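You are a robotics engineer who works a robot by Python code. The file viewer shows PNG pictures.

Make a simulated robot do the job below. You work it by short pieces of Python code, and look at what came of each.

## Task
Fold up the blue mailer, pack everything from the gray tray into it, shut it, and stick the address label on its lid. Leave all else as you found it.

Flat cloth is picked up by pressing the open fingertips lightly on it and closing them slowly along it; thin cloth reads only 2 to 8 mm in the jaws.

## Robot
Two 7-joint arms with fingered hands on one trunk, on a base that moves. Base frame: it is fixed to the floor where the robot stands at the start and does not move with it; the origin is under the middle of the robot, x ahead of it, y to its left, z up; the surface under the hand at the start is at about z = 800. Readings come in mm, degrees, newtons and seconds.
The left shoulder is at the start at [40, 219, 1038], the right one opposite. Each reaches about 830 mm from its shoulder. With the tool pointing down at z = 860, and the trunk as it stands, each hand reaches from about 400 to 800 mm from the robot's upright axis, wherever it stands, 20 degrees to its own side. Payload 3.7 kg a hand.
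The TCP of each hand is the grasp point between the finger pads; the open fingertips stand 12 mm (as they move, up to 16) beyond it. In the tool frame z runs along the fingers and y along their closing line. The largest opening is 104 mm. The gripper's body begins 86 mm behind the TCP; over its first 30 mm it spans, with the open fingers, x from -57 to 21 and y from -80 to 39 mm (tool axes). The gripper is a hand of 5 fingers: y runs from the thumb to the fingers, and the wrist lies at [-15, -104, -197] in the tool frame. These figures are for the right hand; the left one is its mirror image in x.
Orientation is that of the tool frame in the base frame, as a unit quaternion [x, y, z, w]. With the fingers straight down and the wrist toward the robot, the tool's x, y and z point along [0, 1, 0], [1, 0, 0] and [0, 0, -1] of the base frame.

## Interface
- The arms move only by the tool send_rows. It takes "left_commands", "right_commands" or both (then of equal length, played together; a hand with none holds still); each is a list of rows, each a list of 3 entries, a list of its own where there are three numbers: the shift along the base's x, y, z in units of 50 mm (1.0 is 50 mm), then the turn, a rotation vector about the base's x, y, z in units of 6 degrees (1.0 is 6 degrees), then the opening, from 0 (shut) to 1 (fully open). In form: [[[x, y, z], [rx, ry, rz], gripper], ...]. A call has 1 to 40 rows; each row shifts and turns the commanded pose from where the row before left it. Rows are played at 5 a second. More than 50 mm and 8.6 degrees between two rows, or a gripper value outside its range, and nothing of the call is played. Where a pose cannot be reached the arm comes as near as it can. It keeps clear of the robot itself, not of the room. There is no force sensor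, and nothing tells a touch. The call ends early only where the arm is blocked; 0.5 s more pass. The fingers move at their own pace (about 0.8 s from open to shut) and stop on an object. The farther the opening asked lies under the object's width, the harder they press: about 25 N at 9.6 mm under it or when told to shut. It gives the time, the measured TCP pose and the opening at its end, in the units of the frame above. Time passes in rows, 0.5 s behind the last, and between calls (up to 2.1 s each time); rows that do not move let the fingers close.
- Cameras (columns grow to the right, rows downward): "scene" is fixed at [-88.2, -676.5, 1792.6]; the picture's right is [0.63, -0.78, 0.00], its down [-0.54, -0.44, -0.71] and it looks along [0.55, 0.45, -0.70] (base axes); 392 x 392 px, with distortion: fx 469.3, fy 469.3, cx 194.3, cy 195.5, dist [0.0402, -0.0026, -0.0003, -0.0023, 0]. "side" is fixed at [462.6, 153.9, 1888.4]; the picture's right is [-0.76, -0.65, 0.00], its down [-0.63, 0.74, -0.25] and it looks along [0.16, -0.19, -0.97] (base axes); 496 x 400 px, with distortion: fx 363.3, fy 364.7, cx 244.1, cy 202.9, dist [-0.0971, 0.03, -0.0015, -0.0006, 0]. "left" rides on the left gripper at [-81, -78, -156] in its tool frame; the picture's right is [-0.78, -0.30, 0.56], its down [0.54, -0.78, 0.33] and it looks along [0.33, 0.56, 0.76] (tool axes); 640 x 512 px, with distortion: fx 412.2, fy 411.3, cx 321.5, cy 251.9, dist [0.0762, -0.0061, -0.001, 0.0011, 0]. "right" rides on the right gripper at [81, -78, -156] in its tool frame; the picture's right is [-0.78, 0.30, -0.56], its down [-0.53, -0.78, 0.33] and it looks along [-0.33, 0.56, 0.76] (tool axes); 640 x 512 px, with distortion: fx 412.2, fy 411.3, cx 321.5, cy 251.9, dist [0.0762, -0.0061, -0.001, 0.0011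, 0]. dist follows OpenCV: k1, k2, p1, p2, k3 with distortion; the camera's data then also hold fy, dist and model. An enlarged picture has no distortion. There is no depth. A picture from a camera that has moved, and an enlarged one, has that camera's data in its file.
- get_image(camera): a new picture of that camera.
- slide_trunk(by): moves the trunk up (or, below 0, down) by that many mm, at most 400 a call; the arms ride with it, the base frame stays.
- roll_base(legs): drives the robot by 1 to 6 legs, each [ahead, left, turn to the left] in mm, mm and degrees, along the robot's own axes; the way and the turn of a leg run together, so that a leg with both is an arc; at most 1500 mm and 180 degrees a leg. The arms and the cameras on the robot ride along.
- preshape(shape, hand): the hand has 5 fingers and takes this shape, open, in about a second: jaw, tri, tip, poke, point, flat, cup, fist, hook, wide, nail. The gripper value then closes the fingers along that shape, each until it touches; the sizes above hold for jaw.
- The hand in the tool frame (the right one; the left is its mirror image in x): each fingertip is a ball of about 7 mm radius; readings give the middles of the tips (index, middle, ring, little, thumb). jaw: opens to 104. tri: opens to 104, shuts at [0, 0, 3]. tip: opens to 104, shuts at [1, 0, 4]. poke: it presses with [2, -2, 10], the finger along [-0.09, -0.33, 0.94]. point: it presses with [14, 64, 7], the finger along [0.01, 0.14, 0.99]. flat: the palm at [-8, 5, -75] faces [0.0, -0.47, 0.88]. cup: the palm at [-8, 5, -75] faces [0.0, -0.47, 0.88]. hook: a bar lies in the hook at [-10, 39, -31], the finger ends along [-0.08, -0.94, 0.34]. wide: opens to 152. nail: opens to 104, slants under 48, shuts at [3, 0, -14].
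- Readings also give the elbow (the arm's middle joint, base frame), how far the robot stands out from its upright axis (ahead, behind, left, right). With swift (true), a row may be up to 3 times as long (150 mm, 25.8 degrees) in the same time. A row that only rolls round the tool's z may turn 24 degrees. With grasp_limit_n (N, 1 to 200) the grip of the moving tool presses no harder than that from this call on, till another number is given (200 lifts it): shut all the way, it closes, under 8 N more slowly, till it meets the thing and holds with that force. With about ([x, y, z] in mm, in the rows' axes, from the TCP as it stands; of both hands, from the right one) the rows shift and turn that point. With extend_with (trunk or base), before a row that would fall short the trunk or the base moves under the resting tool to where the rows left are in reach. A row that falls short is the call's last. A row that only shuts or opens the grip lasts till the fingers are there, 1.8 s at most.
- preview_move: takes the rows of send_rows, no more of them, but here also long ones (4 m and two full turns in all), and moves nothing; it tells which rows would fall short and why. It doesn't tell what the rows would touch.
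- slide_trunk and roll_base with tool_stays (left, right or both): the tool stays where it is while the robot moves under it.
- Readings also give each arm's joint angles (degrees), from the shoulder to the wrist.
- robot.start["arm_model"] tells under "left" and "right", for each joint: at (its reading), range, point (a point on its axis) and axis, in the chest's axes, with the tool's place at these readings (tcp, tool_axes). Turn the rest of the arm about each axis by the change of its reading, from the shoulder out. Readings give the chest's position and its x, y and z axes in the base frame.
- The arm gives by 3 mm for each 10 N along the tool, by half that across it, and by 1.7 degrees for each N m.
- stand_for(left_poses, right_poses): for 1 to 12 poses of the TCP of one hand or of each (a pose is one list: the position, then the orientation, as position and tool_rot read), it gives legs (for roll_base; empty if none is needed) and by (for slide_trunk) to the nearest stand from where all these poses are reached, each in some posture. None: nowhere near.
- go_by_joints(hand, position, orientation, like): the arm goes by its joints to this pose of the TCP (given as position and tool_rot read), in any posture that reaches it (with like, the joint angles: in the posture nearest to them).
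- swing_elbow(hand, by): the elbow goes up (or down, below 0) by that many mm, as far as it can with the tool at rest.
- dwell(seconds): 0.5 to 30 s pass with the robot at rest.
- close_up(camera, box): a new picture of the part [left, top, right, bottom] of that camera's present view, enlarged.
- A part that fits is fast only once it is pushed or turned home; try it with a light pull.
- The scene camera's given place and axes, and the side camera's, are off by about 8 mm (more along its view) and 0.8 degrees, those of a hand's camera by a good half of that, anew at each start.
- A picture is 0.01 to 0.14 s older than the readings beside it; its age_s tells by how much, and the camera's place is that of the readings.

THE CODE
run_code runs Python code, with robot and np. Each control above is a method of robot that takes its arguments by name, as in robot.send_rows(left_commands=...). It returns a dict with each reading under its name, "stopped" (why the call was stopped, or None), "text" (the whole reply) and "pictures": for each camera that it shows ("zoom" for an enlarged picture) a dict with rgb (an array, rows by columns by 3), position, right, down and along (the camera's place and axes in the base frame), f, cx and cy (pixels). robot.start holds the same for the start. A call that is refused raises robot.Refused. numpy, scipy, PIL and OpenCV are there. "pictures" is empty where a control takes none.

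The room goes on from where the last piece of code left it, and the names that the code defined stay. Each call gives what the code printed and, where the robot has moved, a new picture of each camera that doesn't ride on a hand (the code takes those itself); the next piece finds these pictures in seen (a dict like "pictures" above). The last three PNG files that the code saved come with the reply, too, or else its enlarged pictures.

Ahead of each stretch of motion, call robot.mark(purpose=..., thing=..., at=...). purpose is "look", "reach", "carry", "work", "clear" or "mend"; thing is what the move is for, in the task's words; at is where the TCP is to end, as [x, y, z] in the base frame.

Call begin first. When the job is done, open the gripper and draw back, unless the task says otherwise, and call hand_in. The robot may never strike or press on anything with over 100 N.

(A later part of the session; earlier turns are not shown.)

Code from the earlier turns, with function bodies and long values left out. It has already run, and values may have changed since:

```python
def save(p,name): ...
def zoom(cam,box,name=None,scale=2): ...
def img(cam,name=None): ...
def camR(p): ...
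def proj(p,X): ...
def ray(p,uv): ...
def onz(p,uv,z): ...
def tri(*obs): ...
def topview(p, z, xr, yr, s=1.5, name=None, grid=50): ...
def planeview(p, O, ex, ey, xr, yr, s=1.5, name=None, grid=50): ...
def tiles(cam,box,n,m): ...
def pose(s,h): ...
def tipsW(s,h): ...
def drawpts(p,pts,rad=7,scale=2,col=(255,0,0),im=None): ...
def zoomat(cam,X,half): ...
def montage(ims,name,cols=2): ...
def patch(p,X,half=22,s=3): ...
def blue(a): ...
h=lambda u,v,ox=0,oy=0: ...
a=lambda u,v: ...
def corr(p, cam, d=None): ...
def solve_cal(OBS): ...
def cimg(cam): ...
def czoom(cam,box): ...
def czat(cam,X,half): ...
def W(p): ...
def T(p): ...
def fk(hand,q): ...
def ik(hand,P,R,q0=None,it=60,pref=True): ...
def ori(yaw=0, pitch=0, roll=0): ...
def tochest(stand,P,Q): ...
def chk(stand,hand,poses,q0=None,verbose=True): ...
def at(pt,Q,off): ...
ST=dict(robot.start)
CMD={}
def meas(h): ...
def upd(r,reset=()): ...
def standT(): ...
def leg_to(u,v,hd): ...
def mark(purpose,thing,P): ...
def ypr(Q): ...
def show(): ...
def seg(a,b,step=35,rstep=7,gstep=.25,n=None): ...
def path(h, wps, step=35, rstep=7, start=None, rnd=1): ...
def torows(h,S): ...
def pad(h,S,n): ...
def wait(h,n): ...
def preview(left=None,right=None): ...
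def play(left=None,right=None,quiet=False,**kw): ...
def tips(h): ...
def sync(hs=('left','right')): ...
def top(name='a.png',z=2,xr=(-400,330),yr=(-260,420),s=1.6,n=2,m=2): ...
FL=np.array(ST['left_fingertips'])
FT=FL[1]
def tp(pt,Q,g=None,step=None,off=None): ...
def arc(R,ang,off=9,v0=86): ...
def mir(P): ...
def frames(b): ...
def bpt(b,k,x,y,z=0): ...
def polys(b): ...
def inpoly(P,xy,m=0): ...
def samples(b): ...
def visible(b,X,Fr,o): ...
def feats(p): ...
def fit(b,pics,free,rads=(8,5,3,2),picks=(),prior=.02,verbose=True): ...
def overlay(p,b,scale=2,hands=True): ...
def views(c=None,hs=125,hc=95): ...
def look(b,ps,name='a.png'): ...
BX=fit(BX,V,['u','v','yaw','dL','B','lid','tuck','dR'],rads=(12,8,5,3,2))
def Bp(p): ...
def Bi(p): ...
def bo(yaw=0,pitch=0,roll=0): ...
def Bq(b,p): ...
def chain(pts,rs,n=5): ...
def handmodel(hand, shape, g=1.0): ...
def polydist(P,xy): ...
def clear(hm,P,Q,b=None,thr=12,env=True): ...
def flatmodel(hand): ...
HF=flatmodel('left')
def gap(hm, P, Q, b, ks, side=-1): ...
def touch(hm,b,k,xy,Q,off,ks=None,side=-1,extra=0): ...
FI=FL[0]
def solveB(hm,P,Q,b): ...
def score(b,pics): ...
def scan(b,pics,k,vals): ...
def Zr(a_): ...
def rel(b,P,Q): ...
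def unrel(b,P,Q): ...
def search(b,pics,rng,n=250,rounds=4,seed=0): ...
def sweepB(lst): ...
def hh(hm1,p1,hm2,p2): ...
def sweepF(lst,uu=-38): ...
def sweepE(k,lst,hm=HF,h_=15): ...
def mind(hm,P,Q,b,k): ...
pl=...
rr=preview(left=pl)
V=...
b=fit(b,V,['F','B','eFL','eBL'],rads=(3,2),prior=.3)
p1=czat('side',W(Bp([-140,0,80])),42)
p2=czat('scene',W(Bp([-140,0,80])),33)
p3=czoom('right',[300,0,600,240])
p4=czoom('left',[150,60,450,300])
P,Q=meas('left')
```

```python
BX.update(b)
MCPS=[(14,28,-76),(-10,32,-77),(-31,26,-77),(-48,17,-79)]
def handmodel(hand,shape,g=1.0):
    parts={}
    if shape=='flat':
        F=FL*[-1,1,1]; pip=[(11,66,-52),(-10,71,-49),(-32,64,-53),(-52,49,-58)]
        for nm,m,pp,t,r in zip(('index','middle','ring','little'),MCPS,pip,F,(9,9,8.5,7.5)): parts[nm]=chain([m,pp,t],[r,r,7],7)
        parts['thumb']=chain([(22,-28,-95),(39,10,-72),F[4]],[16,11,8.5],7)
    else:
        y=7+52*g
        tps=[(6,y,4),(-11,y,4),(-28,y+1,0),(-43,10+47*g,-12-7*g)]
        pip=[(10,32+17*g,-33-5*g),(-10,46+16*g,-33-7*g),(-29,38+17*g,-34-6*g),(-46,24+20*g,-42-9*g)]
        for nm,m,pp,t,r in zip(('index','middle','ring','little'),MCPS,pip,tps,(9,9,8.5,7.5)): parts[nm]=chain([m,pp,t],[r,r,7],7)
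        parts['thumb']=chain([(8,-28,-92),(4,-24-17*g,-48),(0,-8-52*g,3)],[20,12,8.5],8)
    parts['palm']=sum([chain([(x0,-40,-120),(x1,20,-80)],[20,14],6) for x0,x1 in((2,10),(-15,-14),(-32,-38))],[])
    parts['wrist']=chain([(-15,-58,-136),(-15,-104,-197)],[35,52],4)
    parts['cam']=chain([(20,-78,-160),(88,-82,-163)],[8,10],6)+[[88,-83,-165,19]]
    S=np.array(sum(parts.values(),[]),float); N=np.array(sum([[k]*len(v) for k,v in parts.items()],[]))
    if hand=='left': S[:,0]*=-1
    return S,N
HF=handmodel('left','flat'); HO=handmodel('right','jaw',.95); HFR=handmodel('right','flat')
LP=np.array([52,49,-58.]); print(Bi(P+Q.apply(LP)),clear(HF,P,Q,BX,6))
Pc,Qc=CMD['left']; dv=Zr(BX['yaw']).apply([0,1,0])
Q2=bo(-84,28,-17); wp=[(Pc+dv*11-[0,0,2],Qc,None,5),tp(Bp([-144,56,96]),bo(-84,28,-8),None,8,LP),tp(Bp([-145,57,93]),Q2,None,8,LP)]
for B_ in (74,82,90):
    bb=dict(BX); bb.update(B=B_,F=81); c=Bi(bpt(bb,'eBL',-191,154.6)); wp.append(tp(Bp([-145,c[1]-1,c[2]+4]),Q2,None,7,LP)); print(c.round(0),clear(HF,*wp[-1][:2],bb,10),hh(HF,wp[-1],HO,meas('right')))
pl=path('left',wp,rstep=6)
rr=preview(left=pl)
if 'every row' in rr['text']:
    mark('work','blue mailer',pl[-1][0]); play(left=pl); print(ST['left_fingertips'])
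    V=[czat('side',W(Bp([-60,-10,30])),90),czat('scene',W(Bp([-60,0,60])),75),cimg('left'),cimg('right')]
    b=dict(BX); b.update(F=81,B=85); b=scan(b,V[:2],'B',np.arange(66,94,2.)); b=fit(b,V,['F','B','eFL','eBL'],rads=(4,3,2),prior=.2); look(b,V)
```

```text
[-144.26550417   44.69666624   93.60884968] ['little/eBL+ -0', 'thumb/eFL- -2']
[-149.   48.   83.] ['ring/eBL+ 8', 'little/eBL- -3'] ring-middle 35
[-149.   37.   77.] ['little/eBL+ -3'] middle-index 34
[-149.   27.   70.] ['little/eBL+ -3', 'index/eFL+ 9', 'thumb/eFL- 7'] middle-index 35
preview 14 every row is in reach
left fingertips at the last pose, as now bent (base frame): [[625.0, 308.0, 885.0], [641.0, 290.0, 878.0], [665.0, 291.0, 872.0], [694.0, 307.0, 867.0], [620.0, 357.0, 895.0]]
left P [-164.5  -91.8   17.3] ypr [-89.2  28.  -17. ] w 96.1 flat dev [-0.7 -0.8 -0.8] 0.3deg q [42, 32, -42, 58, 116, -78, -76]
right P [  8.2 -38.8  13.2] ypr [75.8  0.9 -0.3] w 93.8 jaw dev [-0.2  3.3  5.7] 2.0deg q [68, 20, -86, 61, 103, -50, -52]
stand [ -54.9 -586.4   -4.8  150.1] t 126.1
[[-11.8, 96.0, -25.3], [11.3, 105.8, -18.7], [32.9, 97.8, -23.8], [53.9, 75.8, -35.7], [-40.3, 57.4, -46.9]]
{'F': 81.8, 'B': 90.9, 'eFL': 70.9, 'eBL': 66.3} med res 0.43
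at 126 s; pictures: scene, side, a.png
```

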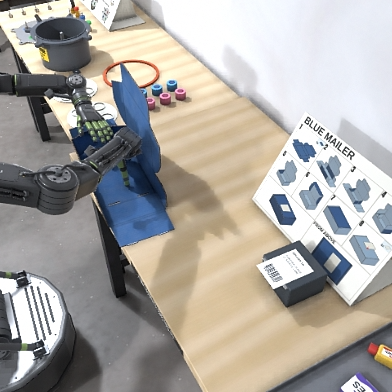

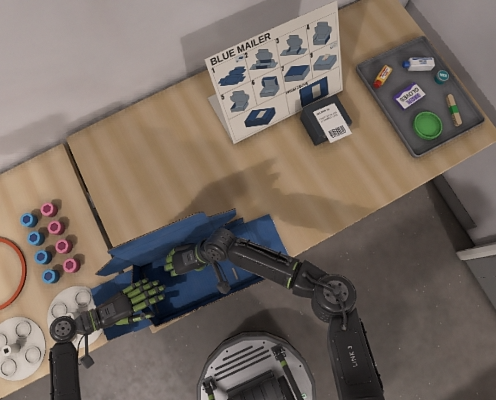

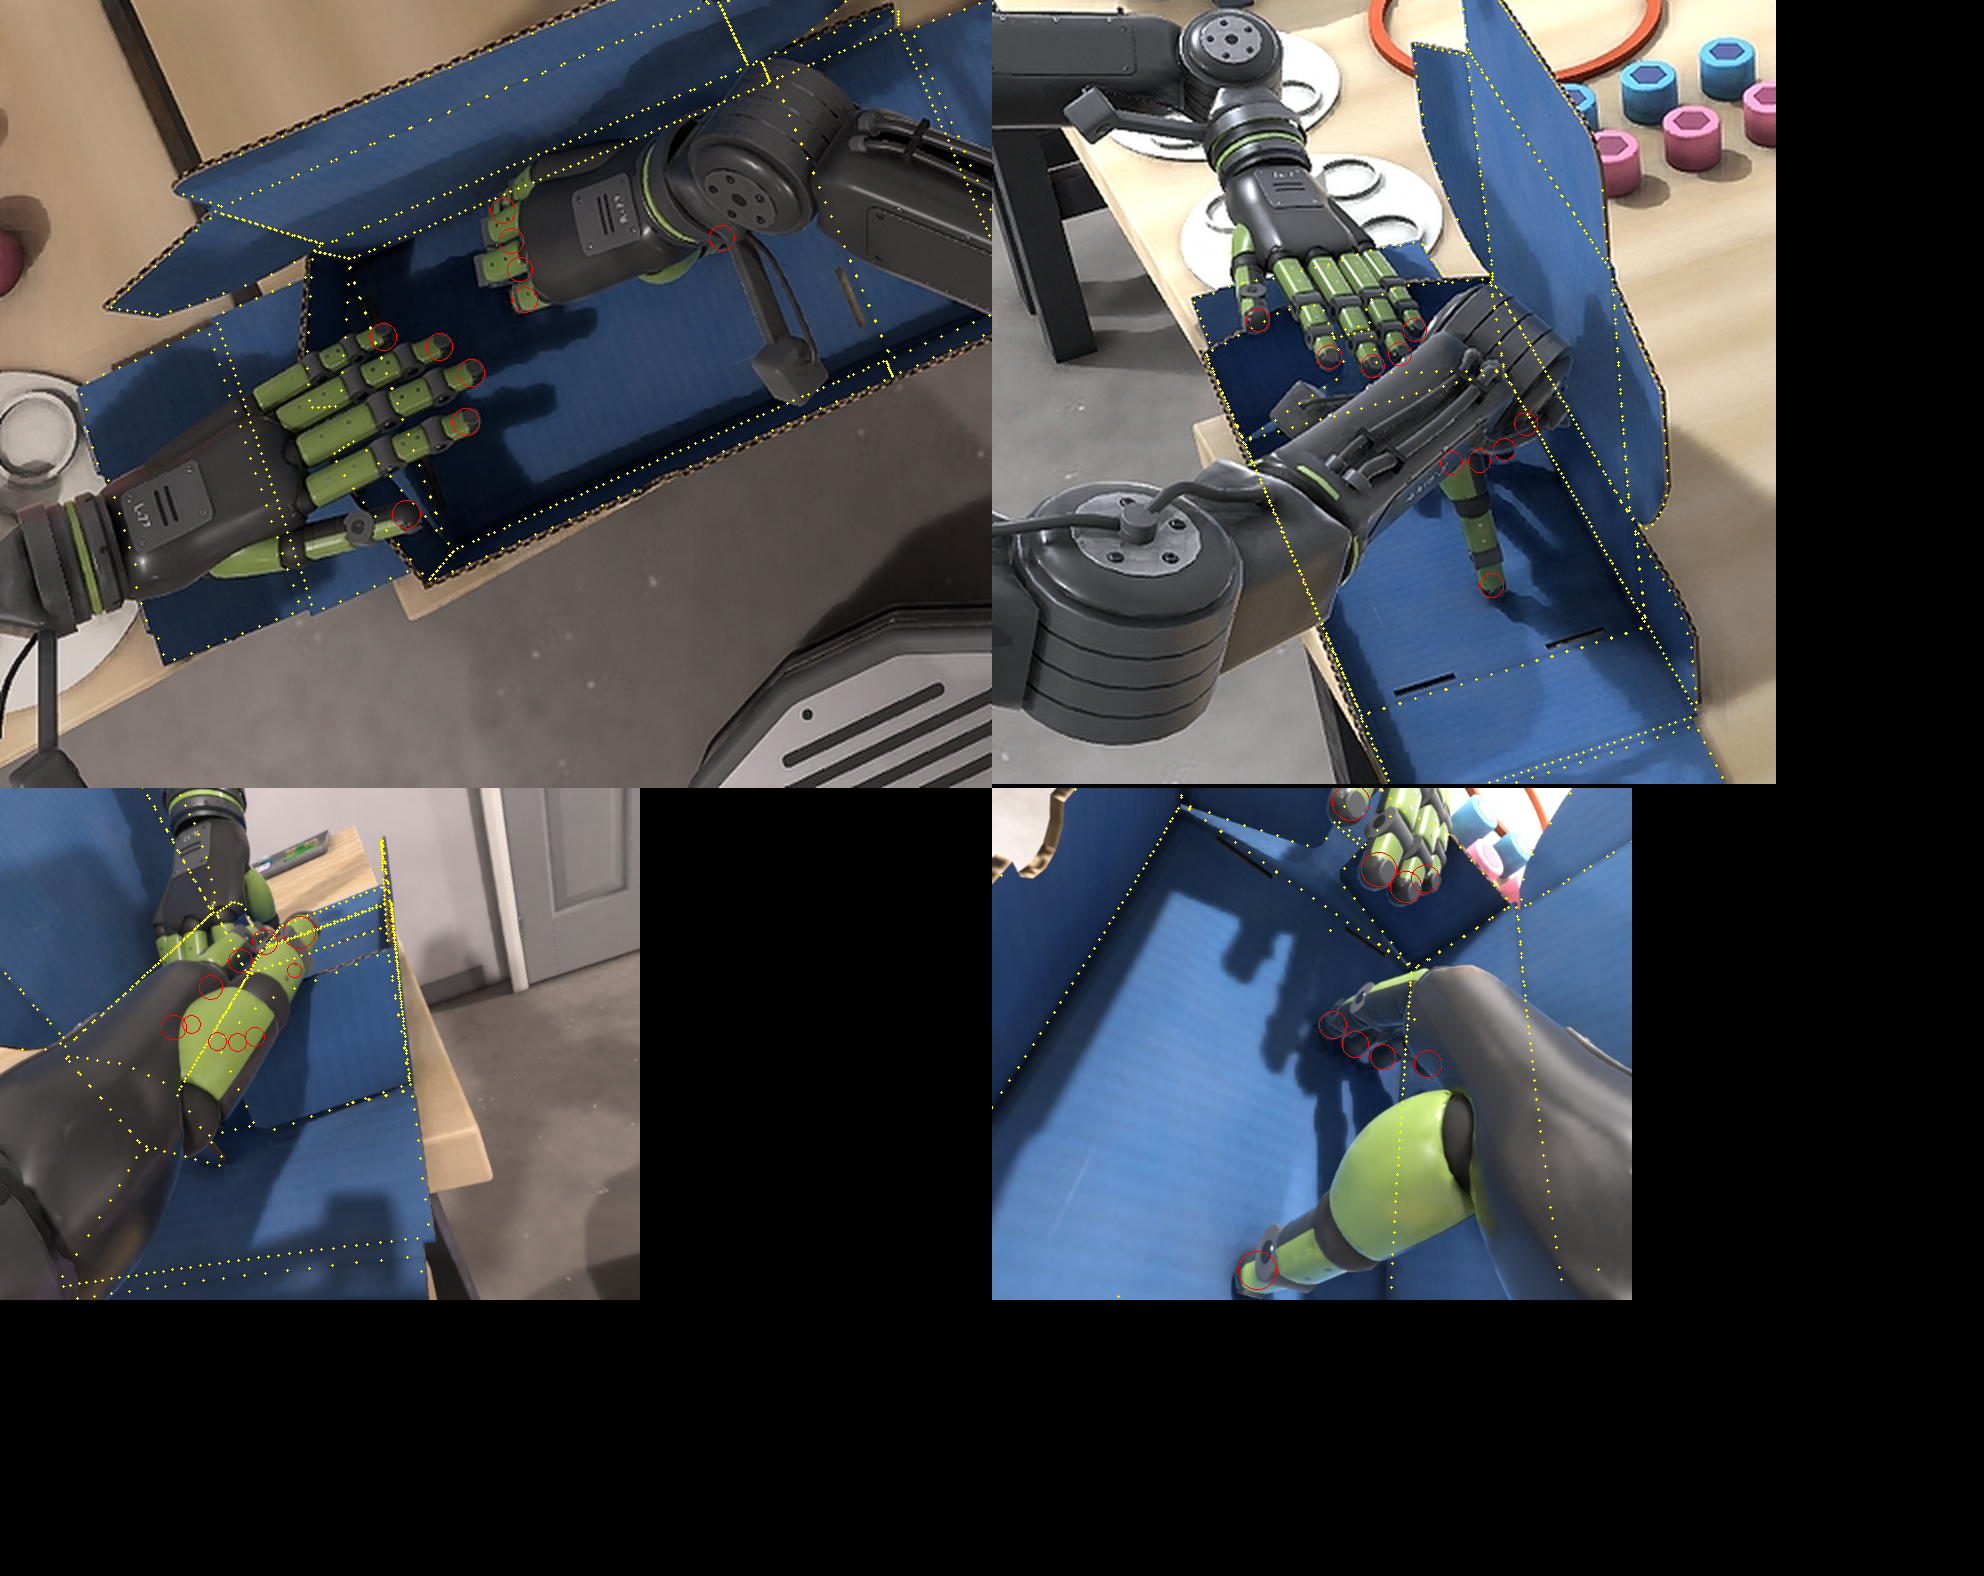

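```python
BX.update(b)
wp=[tp(Bp([-145,36,81]),Q2,None,3,LP),tp(Bp([-145,42,92]),Q2,None,5,LP),tp(Bp([-100,-10,122]),bo(-78,26,-12),None,25),tp(Bp([-190,-70,110]),bo(-52,18,-5)),tp(Bp([-218,-112,45]),bo(-25,12,0)),tp(Bp([-212,-108,-9]),bo(-12,14,0),None,22)]
pl=path('left',wp,rstep=8)
bb=dict(BX); bb.update(B=80)
for P,Q_,g in pl[7:]:
    c=clear(HF,P,Q_,bb,10)
    if c: print(c)
rr=preview(left=pl)
if 'every row' in rr['text']:
    mark('reach','blue mailer',pl[-1][0]); play(left=pl); print(tips('left').round(1))
    V=[czat('side',W(Bp([-90,-10,30])),90),czat('scene',W(Bp([-60,0,60])),75),cimg('left'),cimg('right')]
    b=dict(BX); b.update(F=81.5,B=80); b=scan(b,V[:2],'B',np.arange(66,90,2.)); b=fit(b,V,['u','v','yaw','F','B','eFL','eBL'],rads=(4,3,2),prior=.2); look(b,V)
```

```text
['little/eBL+ 5']
preview 21 every row is in reach
left fingertips at the last pose, as now bent (base frame): [[591.0, 449.0, 795.0], [614.0, 459.0, 791.0], [620.0, 482.0, 794.0], [615.0, 515.0, 801.0], [539.0, 453.0, 807.0]]
left P [-244.7 -245.3  -54.5] ypr [-17.3  14.   -0.3] w 96.1 flat dev [ 1.9 -1.1 -1.8] 0.3deg q [-29, 40, -16, 126, -2, -38, 35]
right P [  8.2 -39.2  13.1] ypr [75.8  0.8 -0.3] w 93.7 jaw dev [-0.2  3.   5.6] 1.9deg q [69, 20, -86, 61, 103, -50, -51]
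stand [ -54.9 -586.4   -4.8  148. ] t 131.3
[[-207.7 -165.7   -6.6]
 [-226.4 -148.3  -10.8]
 [-249.8 -150.4   -7.8]
 [-277.8 -168.2   -1.9]
 [-192.8 -216.4    5.5]]
{'u': -7.0, 'v': -59.4, 'yaw': -5.4, 'F': 81.8, 'B': 80.2, 'eFL': 71.1, 'eBL': 60.6} med res 0.37
at 131 s; pictures: scene, side, a.png
```

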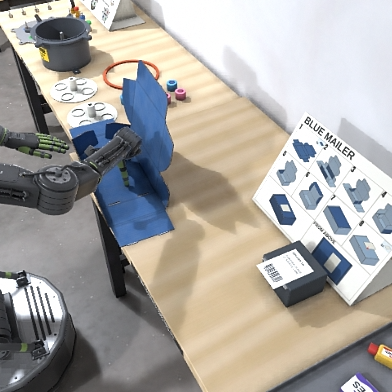

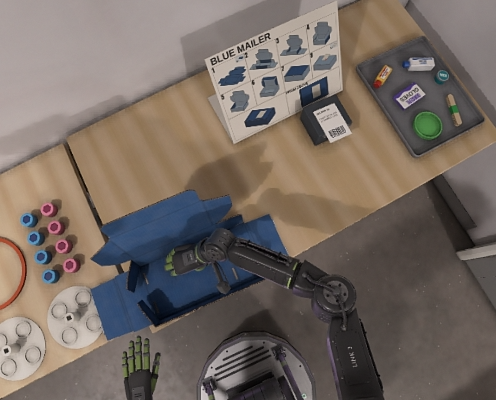

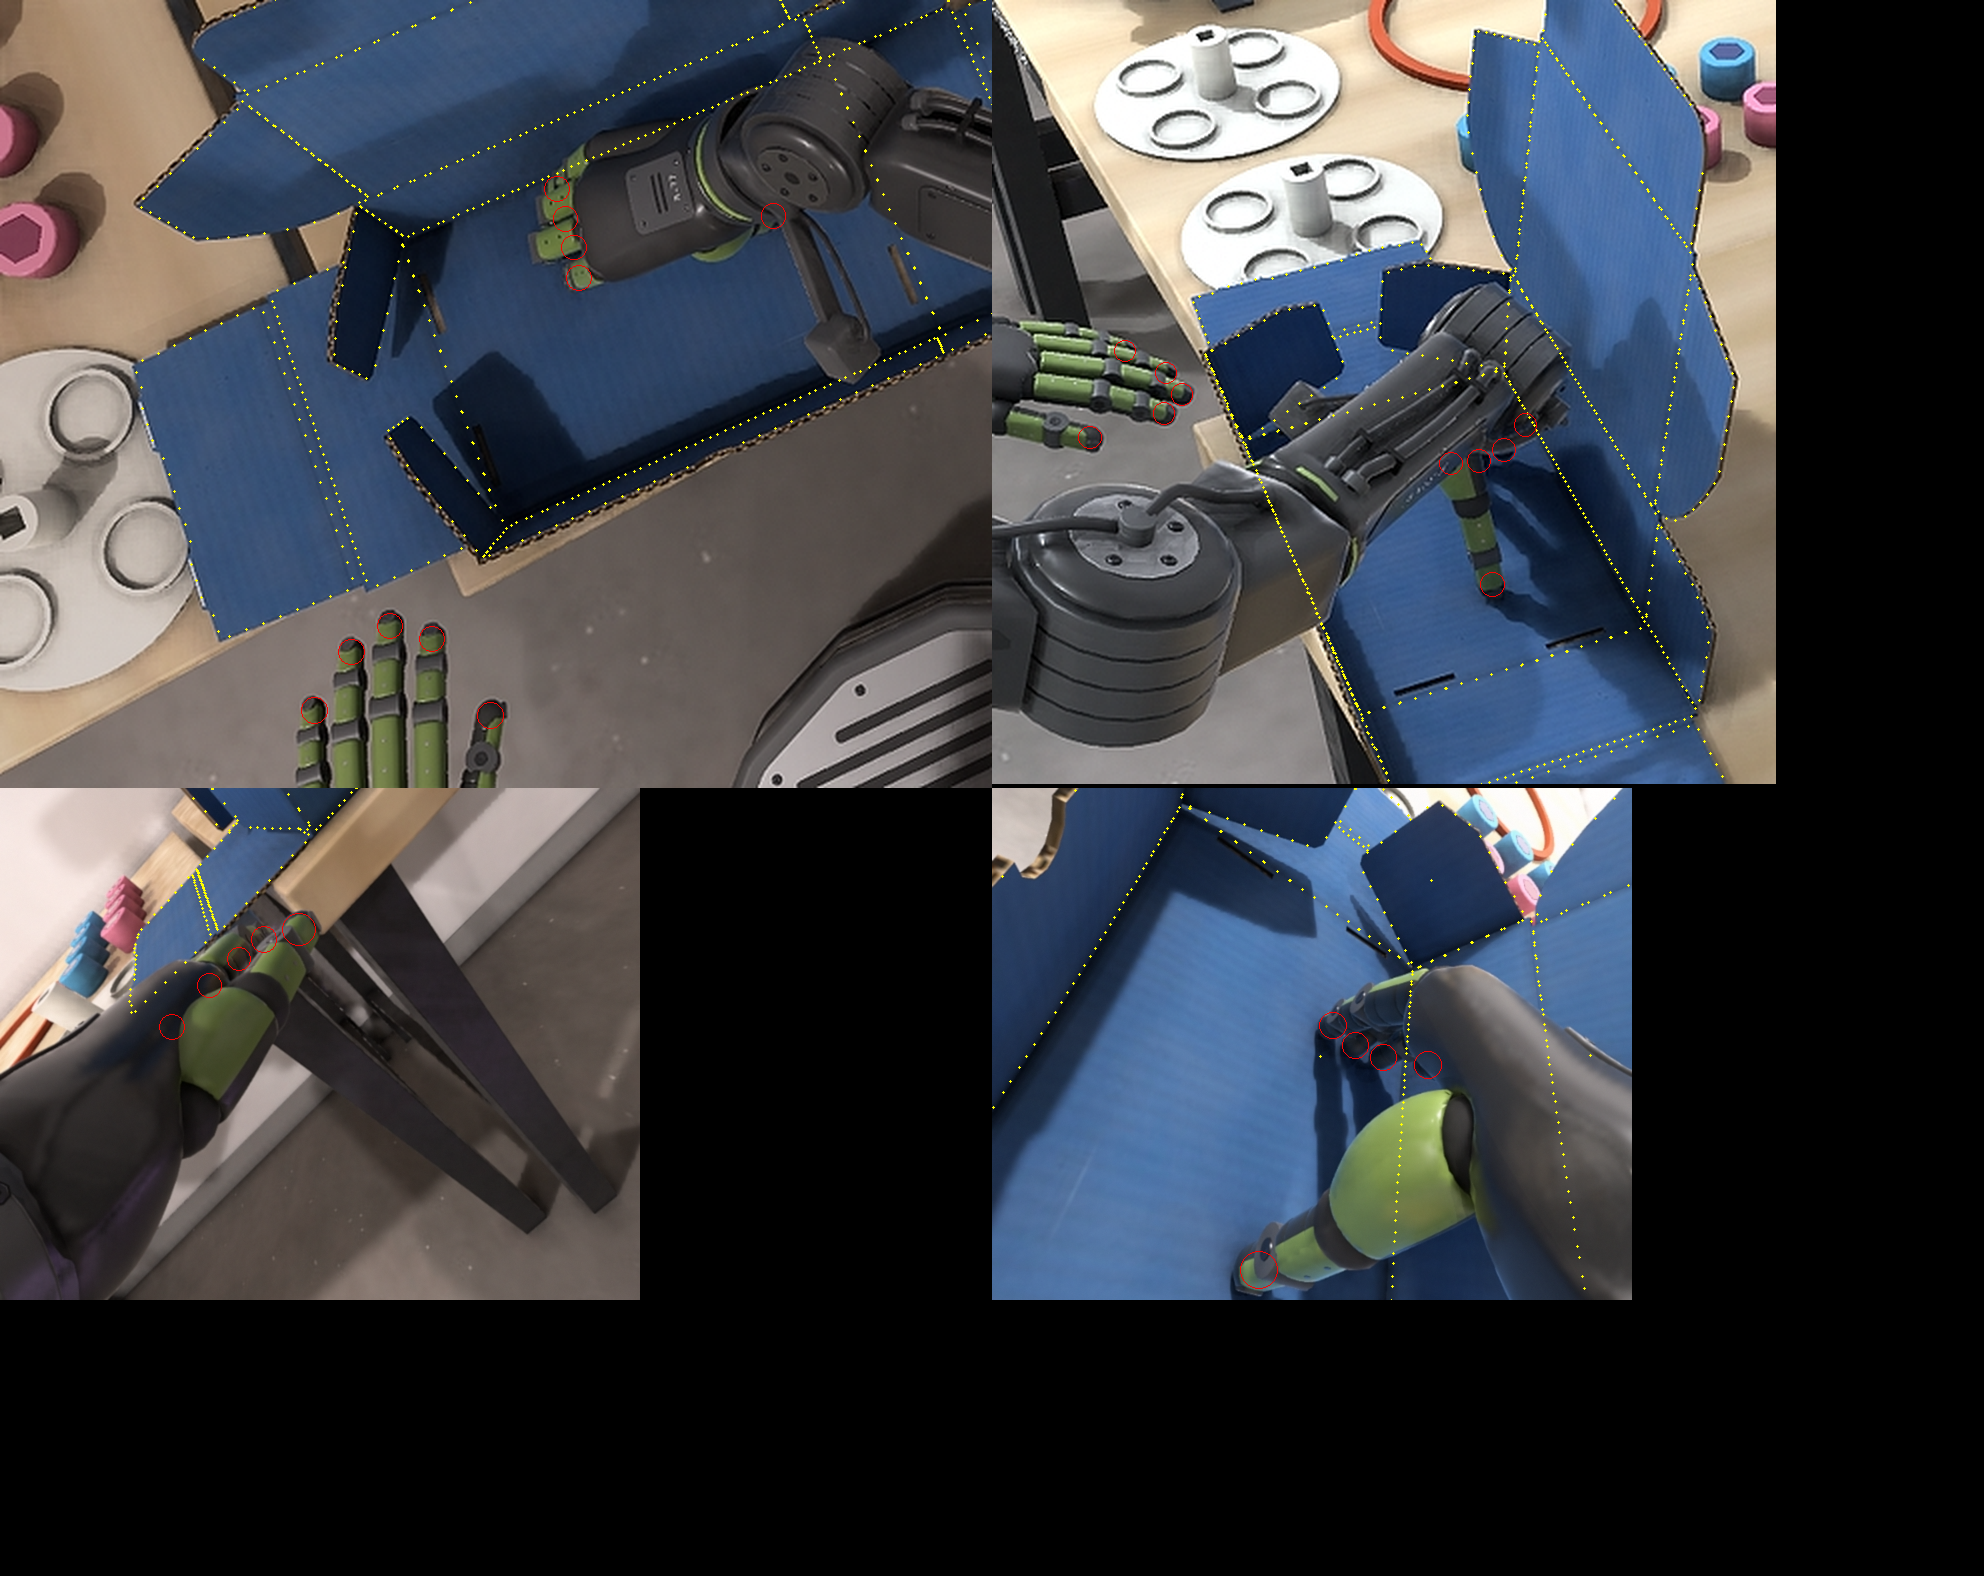

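```python
def simroll(mu,B0,e0,setB=73,setE=64,k=.005,raise_=True):
    ke=.29*k; fB=7*k; fe=7*ke
    A=np.array([(a_,75-4*a_/57) for a_ in (15,25,35,45,57)]+[(69,65),(81.5,59),(78,2),(81.5,5.5)])
    def pts(B,e):
        B,e=np.radians(B),np.radians(e); a_,h_=A.T
        return np.c_[-a_*np.cos(e)+3,a_*np.sin(e)*np.sin(B)-h_*np.cos(B),h_*np.sin(B)+a_*np.sin(e)*np.cos(B)]  # inward from outer hinge, inward from wall crease, up
    def planes(o,phi):
        o_=np.radians(o); d0=np.array([-np.cos(o_),0,np.sin(o_)]); out=[(np.zeros(3),d0,78.7,0)]; P=d0*78.7
        for L,ang,m in ((6.3,o+phi/2,3.5),(76,o+phi,3.5)):
            a_=np.radians(ang); d=np.array([-np.cos(a_),0,np.sin(a_)]); out.append((P,d,L,m)); P=P+d*L
        return out
    B,e=B0,e0; log=[]; traj=[(o,0) for o in np.arange(0,90,.5)]*raise_+[(90,p) for p in np.arange(0,150,.5)]; anchor={}
    for o,phi in traj:
        pl_=planes(o,phi); Bp_,ep=B,e
        def con(B,e,upd_=False):
            X=pts(B,e); F=np.zeros_like(X); new={}
            for j,(P,d,L,m) in enumerate(pl_):
                n=np.array([d[2],0,-d[0]]); s=(X-P)@d; g=(X-P)@n-1.8
                for i in np.where((g<0)&(g>-6)&(s>0)&(s<L)&(X[:,1]>m))[0]:
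                    N=-g[i]*8; loc=np.array([s[i],X[i,1]]); a0=anchor.get((i,j),loc); t=-(loc-a0)*8; tn=np.linalg.norm(t)
                    if tn>mu*N: t*=mu*N/tn
                    F[i]+=N*n+t[0]*d+t[1]*np.array([0,1,0]); new[(i,j)]=loc+t/8
            return F,new
        for it in range(60):
            F,new=con(B,e); X=pts(B,e)
            tB=(F*(pts(B+.01,e)-X)).sum()/np.radians(.01)/1000-k*(B-setB); te=(F*(pts(B,e+.01)-X)).sum()/np.radians(.01)/1000-ke*(e-setE)
            dB=np.sign(tB)*max(abs(tB)-fB,0); de=np.sign(te)*max(abs(te)-fe,0)
            if abs(dB)+abs(de)<2e-4: break
            B+=np.clip(dB*.35,-.1,.1); e+=np.clip(de*.35,-.1,.1)
        anchor=con(B,e)[1]
        if (o==90 and phi%30==0) or (o in(45,)): log.append('%d/%d: B%.0f e%.0f F%.1f'%(o,phi,B,e,np.linalg.norm(F.sum(0))))
    return log
for mu in (.3,.45,.7):
    for B0,e0 in ((80,71),(80,61)): print(mu,B0,e0,simroll(mu,B0,e0))
```

```text
0.3 80 71 ['45/0: B76 e74 F0.5', '90/0: B72 e89 F0.6', '90/30: B72 e91 F1.3', '90/60: B73 e94 F2.7', '90/90: B77 e96 F3.6', '90/120: B80 e92 F4.8']
0.3 80 61 ['45/0: B70 e69 F0.4', '90/0: B67 e89 F0.6', '90/30: B68 e92 F1.3', '90/60: B70 e97 F2.7', '90/90: B77 e100 F4.1', '90/120: B80 e92 F4.8']
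0.45 80 71 ['45/0: B76 e74 F0.5', '90/0: B72 e89 F0.6', '90/30: B72 e91 F1.5', '90/60: B72 e94 F4.2', '90/90: B74 e96 F28.5', '90/120: B79 e93 F15.3']
0.45 80 61 ['45/0: B70 e69 F0.5', '90/0: B66 e89 F0.6', '90/30: B67 e92 F1.4', '90/60: B68 e97 F4.2', '90/90: B71 e101 F71.0', '90/120: B80 e92 F4.2']
0.7 80 71 ['45/0: B76 e74 F0.5', '90/0: B71 e89 F0.6', '90/30: B71 e91 F2.0', '90/60: B72 e93 F10.8', '90/90: B73 e94 F44.1', '90/120: B74 e93 F51.3']
0.7 80 61 ['45/0: B69 e69 F0.8', '90/0: B65 e89 F0.6', '90/30: B65 e92 F1.9', '90/60: B67 e97 F13.8', '90/90: B68 e99 F135.7', '90/120: B68 e98 F60.8']
at 131 s; pictures: none, as the robot has not moved
```

```python
BX.update(b)
LT=np.array([54.5,75.5,-35.5]); TT=np.array([-39,57,-47.])
du=Zr(BX['yaw']).apply([1,0,0])
Rh=(CMD['right'][0]+du*46,CMD['right'][1])
ent=[at(Bp([-205,-60,95]),bo(-45,0,0),FT),at(Bp([-195,0,45]),bo(-85,-12,0),FT),at(Bp([-180,2,24]),bo(-88,-15,0),FT),at(Bp([-130,2,22]),bo(-88,-17,0),FT),at(Bp([-95,6,20]),bo(-85,-17,0),FT)]
for P,Q in ent: print(clear(HF,P,Q,BX,6))
bb=dict(BX); bb.update(B=71,eBL=151,eFL=112,F=78); Q=bo(-72,-15,-6)
Pb_=touch(HF,bb,'eBL',(-129-62,86+14),Q,FL[2]); back=(Pb_,Q); print('back',Bi(Pb_+Q.apply(FT)).round(0),clear(HF,Pb_,Q,bb,10),hh(HF,back,HO,Rh))
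bb=dict(BX); bb.update(B=72,eBL=100,eFL=151,F=68); Q=bo(-100,-12,8)
Pf_=touch(HF,bb,'eFL',(-129-70,-86-16),Q,FI); front=(Pf_,Q); print('front',Bi(Pf_+Q.apply(FT)).round(0),clear(HF,Pf_,Q,bb,10),hh(HF,front,HO,Rh))
pl=path('left',[tp(Bp([-215,-110,60]),bo(-22,8,0))]+[(P,Q,None,30) for P,Q in ent[:2]]+[(P,Q,None,18) for P,Q in ent[2:]]+[(*back,None,12)],rstep=8)
pr=path('right',[(Rh[0],None,None,12)])
rr=preview(left=pl+path('left',[front],start=pl[-1]),right=pr)
for P,Q,g in pl[:12]:
    c=clear(HF,P,Q,BX,8)
    if c: print(Bi(P+Q.apply(FT)).round(0),c)
```

```text
[]
[]
[]
['ring/eBL+ -4', 'little/eBL- -7', 'index/eFL- -9']
['little/eBL+ 3', 'thumb/eFL- -8']
back [-65.  36.  21.] ['middle/eBL- 8', 'ring/eBL- 0', 'little/eBL- 5', 'thumb/eFL+ -6'] middle-middle 52
front [-60. -31.  26.] ['index/eFL- -0', 'thumb/eFL- 6'] ring-index 62
preview 30 every row is in reach
left fingertips at the last pose, as now bent (base frame): [[600.0, 311.0, 831.0], [614.0, 290.0, 826.0], [635.0, 283.0, 835.0], [663.0, 287.0, 855.0], [595.0, 358.0, 856.0]]
right fingertips at the last pose, as now bent (base frame): [[635.0, 210.0, 804.0], [648.0, 200.0, 803.0], [661.0, 191.0, 807.0], [673.0, 180.0, 825.0], [573.0, 114.0, 806.0]]
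at 131 s; pictures: scene, side
```

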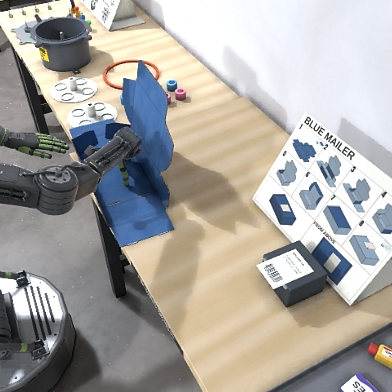

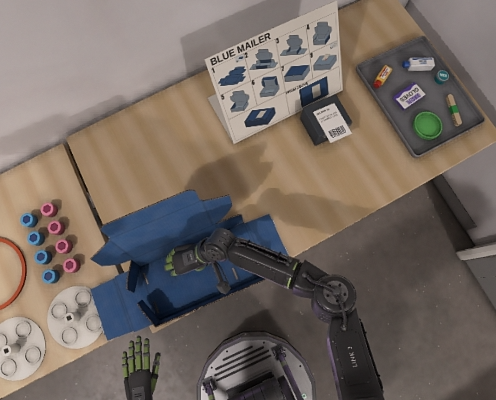

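```python
import inspect
print(BX)
show()
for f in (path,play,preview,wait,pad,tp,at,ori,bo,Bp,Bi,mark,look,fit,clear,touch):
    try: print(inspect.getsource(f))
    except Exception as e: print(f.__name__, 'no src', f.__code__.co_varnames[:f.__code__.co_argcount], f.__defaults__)
print(len(pl),len(pr))
print(back,front,ent,Rh)
```

```text
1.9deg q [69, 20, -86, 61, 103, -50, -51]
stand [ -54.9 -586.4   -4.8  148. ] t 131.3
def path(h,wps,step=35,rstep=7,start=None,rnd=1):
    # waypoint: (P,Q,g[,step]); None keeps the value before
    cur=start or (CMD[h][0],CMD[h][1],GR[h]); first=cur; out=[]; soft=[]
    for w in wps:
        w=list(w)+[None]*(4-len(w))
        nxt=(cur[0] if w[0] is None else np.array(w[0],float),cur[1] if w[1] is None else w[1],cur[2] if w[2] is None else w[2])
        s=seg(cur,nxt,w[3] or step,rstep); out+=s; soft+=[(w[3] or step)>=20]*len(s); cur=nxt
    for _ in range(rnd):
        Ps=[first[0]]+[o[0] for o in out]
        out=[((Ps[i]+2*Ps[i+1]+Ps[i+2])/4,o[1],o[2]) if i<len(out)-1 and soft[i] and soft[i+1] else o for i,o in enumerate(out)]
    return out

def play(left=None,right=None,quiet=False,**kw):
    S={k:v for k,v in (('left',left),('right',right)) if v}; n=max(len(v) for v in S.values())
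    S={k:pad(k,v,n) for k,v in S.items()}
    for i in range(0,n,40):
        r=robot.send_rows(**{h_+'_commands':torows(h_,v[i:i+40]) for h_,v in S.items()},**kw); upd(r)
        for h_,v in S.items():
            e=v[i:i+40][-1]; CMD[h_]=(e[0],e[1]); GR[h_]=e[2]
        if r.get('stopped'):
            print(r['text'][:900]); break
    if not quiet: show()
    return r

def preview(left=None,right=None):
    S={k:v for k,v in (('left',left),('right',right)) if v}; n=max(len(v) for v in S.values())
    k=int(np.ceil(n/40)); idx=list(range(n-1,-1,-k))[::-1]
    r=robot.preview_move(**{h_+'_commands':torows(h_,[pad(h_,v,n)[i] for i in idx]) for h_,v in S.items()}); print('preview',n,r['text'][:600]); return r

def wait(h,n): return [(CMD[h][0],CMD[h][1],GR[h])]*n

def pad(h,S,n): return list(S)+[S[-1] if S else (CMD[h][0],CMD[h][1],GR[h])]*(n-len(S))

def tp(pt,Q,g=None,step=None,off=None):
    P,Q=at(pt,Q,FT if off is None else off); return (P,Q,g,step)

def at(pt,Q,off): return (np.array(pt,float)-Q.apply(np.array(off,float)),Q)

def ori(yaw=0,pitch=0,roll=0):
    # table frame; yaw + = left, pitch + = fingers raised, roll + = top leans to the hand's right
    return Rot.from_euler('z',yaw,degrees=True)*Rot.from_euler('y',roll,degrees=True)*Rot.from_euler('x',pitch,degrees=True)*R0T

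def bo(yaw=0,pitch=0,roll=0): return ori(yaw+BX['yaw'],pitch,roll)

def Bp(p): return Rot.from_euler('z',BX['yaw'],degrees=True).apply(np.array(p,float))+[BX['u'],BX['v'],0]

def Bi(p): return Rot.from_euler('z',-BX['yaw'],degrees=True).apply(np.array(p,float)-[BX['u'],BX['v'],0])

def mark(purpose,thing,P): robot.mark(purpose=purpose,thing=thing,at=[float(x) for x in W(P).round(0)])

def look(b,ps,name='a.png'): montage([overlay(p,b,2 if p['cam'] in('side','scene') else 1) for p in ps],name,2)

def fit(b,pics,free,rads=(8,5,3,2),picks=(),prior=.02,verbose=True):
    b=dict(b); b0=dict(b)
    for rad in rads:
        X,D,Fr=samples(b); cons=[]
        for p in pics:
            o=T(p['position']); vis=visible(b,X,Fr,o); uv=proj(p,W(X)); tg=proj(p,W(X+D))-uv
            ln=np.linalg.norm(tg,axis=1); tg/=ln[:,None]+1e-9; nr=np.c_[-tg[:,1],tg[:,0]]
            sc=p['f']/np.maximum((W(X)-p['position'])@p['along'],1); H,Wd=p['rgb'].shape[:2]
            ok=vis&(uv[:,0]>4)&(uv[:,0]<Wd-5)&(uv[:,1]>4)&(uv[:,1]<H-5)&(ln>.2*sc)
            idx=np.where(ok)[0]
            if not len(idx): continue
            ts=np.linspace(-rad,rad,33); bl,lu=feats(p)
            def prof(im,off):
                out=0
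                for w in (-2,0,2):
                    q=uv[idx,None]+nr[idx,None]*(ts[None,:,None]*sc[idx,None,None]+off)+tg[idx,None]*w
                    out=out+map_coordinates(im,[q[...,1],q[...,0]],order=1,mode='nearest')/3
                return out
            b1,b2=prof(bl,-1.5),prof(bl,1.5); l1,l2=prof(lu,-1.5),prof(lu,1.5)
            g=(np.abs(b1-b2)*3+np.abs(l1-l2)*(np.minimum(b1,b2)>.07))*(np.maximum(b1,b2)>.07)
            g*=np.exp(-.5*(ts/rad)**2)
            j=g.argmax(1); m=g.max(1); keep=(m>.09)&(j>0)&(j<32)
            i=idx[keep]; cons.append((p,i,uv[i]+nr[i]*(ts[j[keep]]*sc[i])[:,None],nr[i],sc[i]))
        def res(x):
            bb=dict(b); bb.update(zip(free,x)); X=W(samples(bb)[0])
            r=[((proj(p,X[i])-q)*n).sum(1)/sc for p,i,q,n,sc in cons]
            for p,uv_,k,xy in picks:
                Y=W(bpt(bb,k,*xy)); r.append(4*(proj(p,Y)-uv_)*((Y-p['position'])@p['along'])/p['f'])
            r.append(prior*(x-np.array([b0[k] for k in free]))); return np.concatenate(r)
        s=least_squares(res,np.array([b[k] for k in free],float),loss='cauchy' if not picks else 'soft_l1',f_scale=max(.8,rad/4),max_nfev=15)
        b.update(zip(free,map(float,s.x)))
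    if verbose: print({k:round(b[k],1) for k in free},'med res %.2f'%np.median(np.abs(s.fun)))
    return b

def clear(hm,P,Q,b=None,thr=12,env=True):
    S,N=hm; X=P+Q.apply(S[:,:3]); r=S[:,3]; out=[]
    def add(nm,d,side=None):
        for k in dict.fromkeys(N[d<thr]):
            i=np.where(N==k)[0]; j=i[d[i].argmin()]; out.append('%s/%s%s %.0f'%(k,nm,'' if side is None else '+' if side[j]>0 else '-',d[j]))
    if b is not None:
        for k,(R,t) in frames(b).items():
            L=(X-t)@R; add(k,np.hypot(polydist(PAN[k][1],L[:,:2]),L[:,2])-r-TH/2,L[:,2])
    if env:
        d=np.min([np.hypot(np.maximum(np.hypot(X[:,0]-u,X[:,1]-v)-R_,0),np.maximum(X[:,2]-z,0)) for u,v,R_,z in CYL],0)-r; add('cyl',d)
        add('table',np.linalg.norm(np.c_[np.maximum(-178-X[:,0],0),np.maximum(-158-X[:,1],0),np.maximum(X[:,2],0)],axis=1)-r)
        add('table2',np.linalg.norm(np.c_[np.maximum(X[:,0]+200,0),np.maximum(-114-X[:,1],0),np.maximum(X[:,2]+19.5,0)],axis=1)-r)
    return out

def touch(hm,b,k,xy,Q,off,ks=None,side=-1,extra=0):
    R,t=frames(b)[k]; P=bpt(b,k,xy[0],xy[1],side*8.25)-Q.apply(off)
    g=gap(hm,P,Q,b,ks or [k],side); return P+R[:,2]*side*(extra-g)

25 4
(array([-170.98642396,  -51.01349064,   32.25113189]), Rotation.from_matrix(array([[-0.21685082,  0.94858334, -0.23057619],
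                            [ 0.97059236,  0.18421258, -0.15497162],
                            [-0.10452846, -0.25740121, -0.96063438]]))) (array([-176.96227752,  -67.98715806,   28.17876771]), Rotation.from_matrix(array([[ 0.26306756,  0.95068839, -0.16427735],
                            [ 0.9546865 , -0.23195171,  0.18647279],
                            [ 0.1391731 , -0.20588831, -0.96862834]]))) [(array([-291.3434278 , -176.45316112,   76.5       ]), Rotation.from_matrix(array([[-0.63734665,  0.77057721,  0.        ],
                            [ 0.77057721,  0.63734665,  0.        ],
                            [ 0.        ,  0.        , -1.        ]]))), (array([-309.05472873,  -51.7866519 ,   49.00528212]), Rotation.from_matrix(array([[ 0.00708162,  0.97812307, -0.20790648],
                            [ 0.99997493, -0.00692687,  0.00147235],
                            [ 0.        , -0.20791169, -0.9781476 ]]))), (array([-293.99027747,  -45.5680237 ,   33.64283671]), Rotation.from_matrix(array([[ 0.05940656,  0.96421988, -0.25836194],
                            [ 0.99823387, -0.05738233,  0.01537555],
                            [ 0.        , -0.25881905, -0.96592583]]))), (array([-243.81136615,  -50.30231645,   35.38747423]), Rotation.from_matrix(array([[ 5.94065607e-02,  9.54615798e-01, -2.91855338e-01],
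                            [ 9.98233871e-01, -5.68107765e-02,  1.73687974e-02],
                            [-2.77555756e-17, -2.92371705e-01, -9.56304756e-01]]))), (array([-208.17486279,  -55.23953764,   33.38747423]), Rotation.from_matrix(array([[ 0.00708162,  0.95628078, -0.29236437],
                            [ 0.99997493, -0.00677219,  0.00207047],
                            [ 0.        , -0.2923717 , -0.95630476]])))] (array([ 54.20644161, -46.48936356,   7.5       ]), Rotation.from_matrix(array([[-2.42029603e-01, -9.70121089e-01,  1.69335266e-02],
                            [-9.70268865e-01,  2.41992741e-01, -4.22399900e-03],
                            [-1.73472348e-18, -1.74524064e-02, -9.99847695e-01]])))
at 131 s; pictures: none, as the robot has not moved
```

```python
print(BX); show()
for i,o in enumerate(pl): print(i,o[0].round(0),o[2])
for i,o in enumerate(pr): print(i,o[0].round(0),o[2])
ps=[czat('side',W([BX['u']-40,BX['v']+30,30]),90),czat('scene',W([BX['u']-40,BX['v']+30,30]),100),cimg('left'),cimg('right')]
look(BX,ps)
```

```text
{'F': 81.81543695145905, 'B': 80.24438185632418, 'lid': -1.5363470550809615, 'tuck': 0, 'eBR': 0, 'eFR': 0.0, 'oR': 0.0, 'sR': 0.0, 'iR': 0.0, 'dR': 0, 'eBL': 60.58263039164251, 'eFL': 71.08082841472661, 'oL': 0.0, 'sL': 0.0, 'iL': 0.0, 'dL': 13.033539869941523, 'u': -7.019797184026582, 'v': -59.42111035969523, 'yaw': -5.40575043827589, 'z': 0, 'rx': 0, 'ry': 0}
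left P [-244.7 -245.3  -54.5] ypr [-17.3  14.   -0.3] w 96.1 flat dev [ 1.9 -1.1 -1.8] 0.3deg q [-29, 40, -16, 126, -2, -38, 35]
right P [  8.2 -39.2  13.1] ypr [75.8  0.8 -0.3] w 93.7 jaw dev [-0.2  3.   5.6] 1.9deg q [69, 20, -86, 61, 103, -50, -51]
stand [ -54.9 -586.4   -4.8  148. ] t 131.3
0 [-254. -245.  -26.] 1.0
1 [-261. -245.    0.] 1.0
2 [-268. -241.   23.] 1.0
3 [-274. -228.   39.] 1.0
4 [-280. -211.   52.] 1.0
5 [-286. -194.   64.] 1.0
6 [-291. -176.   72.] 1.0
7 [-294. -156.   72.] 1.0
8 [-297. -135.   67.] 1.0
9 [-300. -114.   63.] 1.0
10 [-303.  -93.   58.] 1.0
11 [-306.  -73.   54.] 1.0
12 [-309.  -52.   49.] 1.0
13 [-302.  -49.   41.] 1.0
14 [-294.  -46.   34.] 1.0
15 [-277.  -47.   34.] 1.0
16 [-261.  -49.   35.] 1.0
17 [-244.  -50.   35.] 1.0
18 [-232.  -52.   35.] 1.0
19 [-220.  -54.   34.] 1.0
20 [-208.  -55.   33.] 1.0
21 [-199.  -54.   33.] 1.0
22 [-190.  -53.   33.] 1.0
23 [-180.  -52.   33.] 1.0
24 [-171.  -51.   32.] 1.0
0 [ 20. -43.   8.] 0.95
1 [ 31. -44.   8.] 0.95
2 [ 43. -45.   8.] 0.95
3 [ 54. -46.   8.] 0.95
at 131 s; pictures: a.png
```

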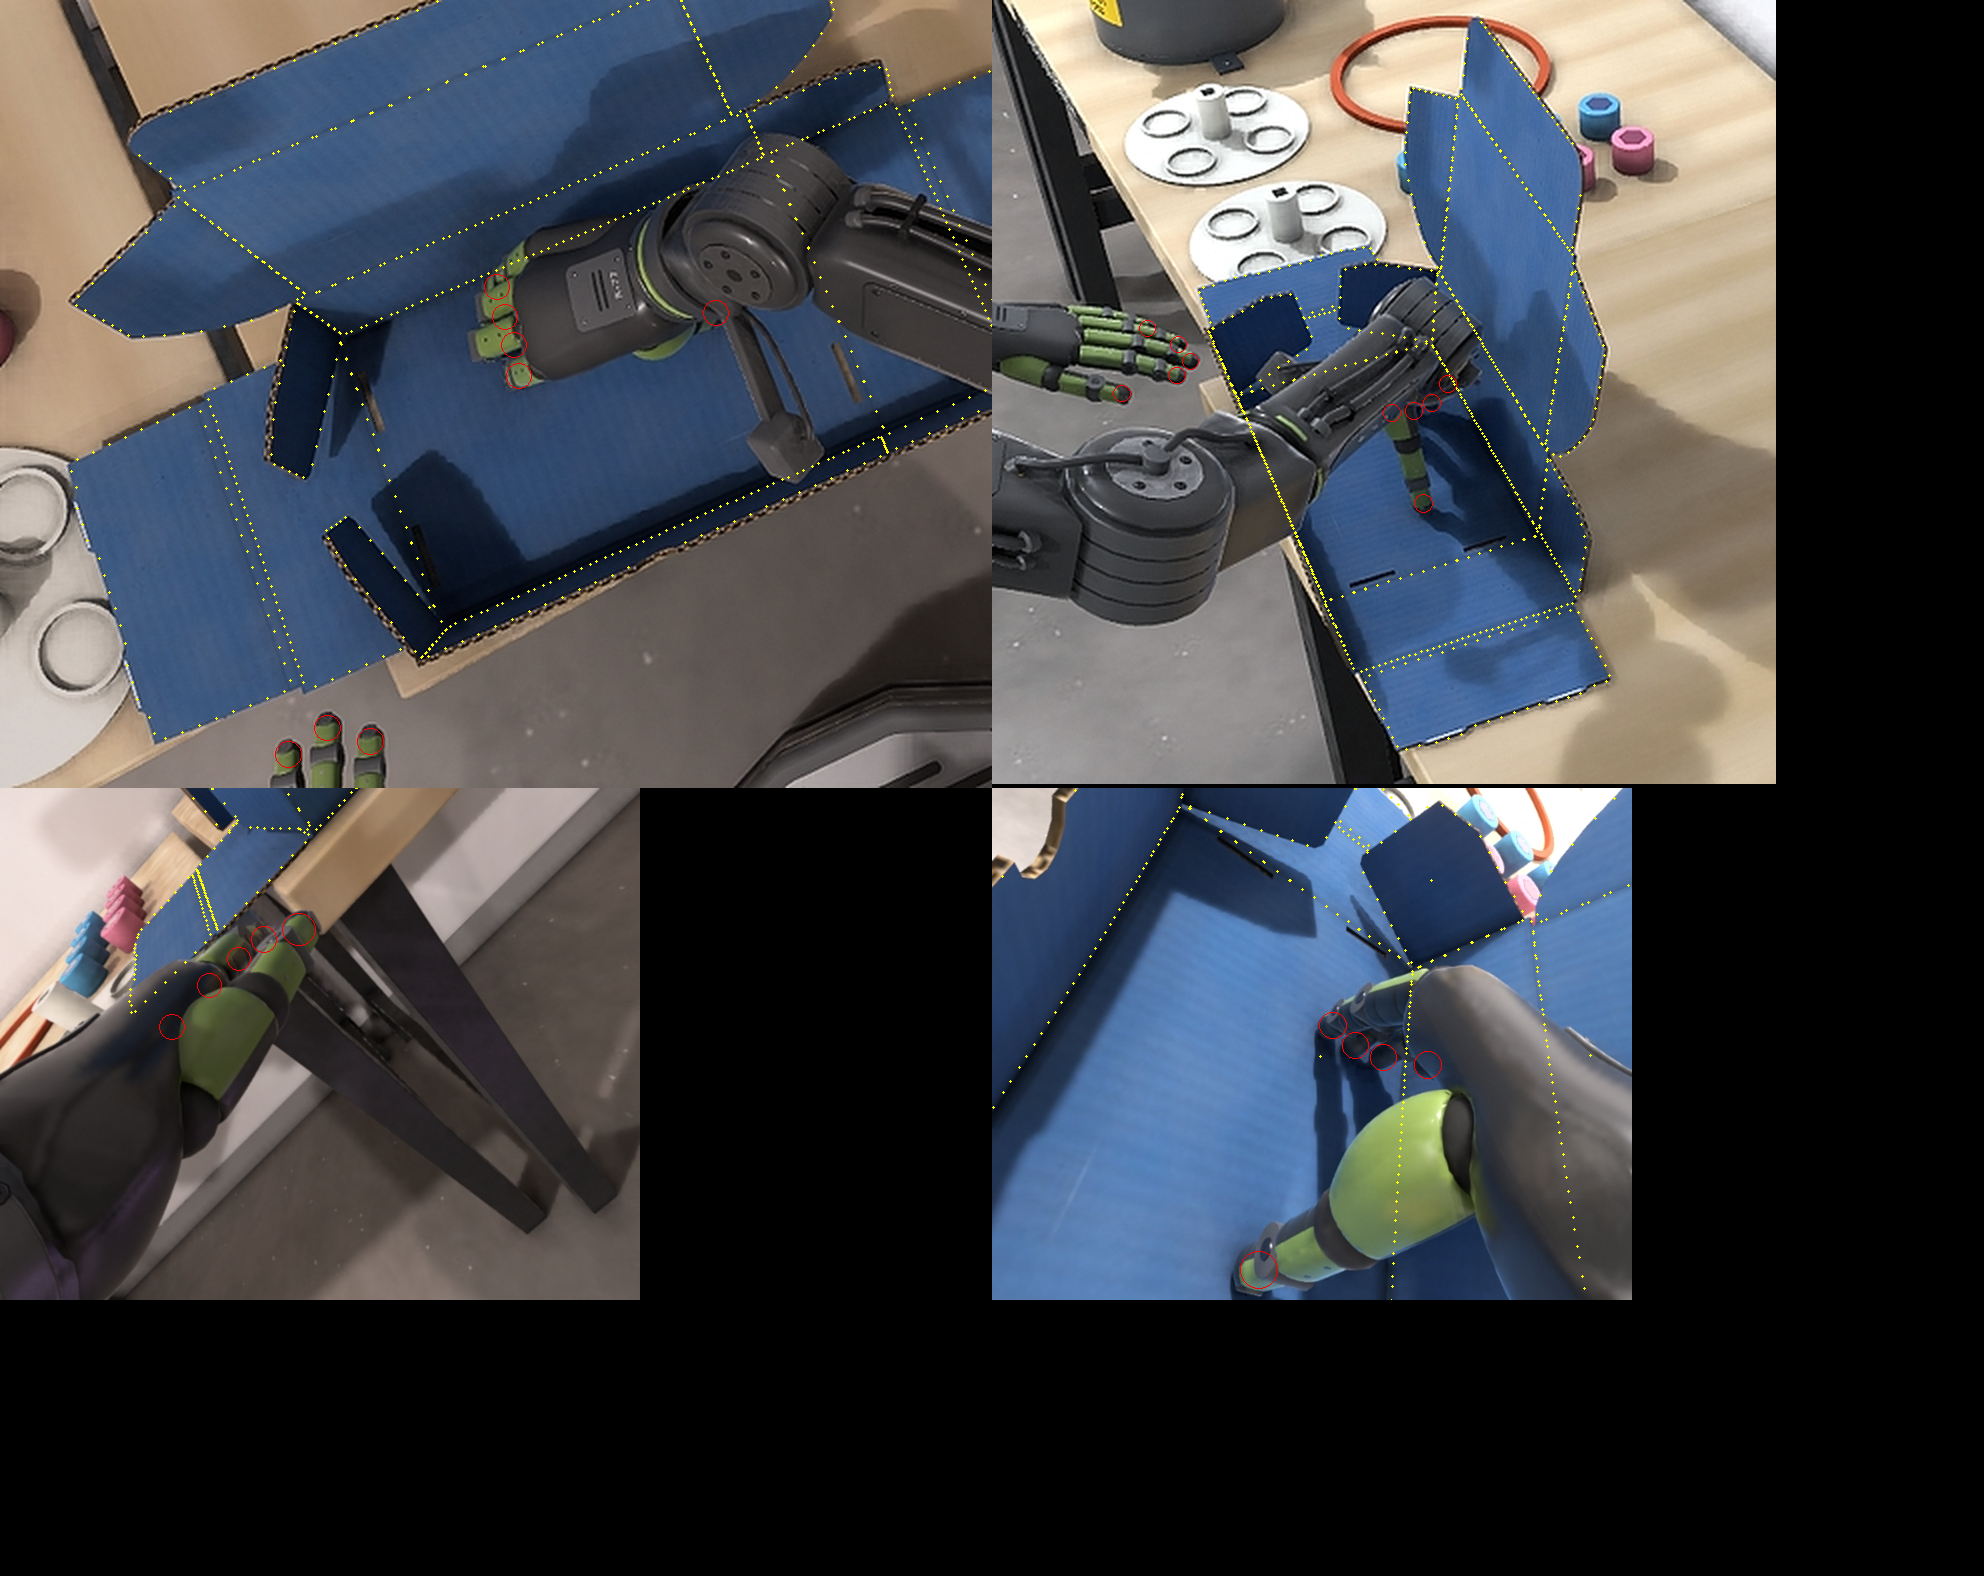

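```python
mark('work','left back ear of the mailer',back[0])
play(left=pl,right=pr)
ps=[czat('side',W([BX['u']-40,BX['v']+30,30]),90),czat('scene',W([BX['u']-40,BX['v']+30,30]),100),cimg('left'),cimg('right')]
b=dict(BX); b.update(eBL=150,eFL=100)
b=fit(b,ps,['u','v','yaw'],rads=(6,4,2),prior=.1)
look(b,ps)
```

```text
left P [-171.7  -51.2   30.8] ypr [-77.3 -15.1  -6.6] w 96.1 flat dev [-0.7 -0.2 -1.5] 0.6deg q [53, 26, -48, 69, 70, -86, -42]
right P [ 52.9 -43.7  13.7] ypr [76.   0.8 -0.2] w 95.1 jaw dev [-1.3  2.8  6.2] 1.8deg q [68, 26, -85, 65, 105, -51, -55]
stand [ -54.9 -586.4   -4.8  149.2] t 136.9
{'u': -5.6, 'v': -59.2, 'yaw': -5.7} med res 0.54
at 137 s; pictures: scene, side, a.png
```

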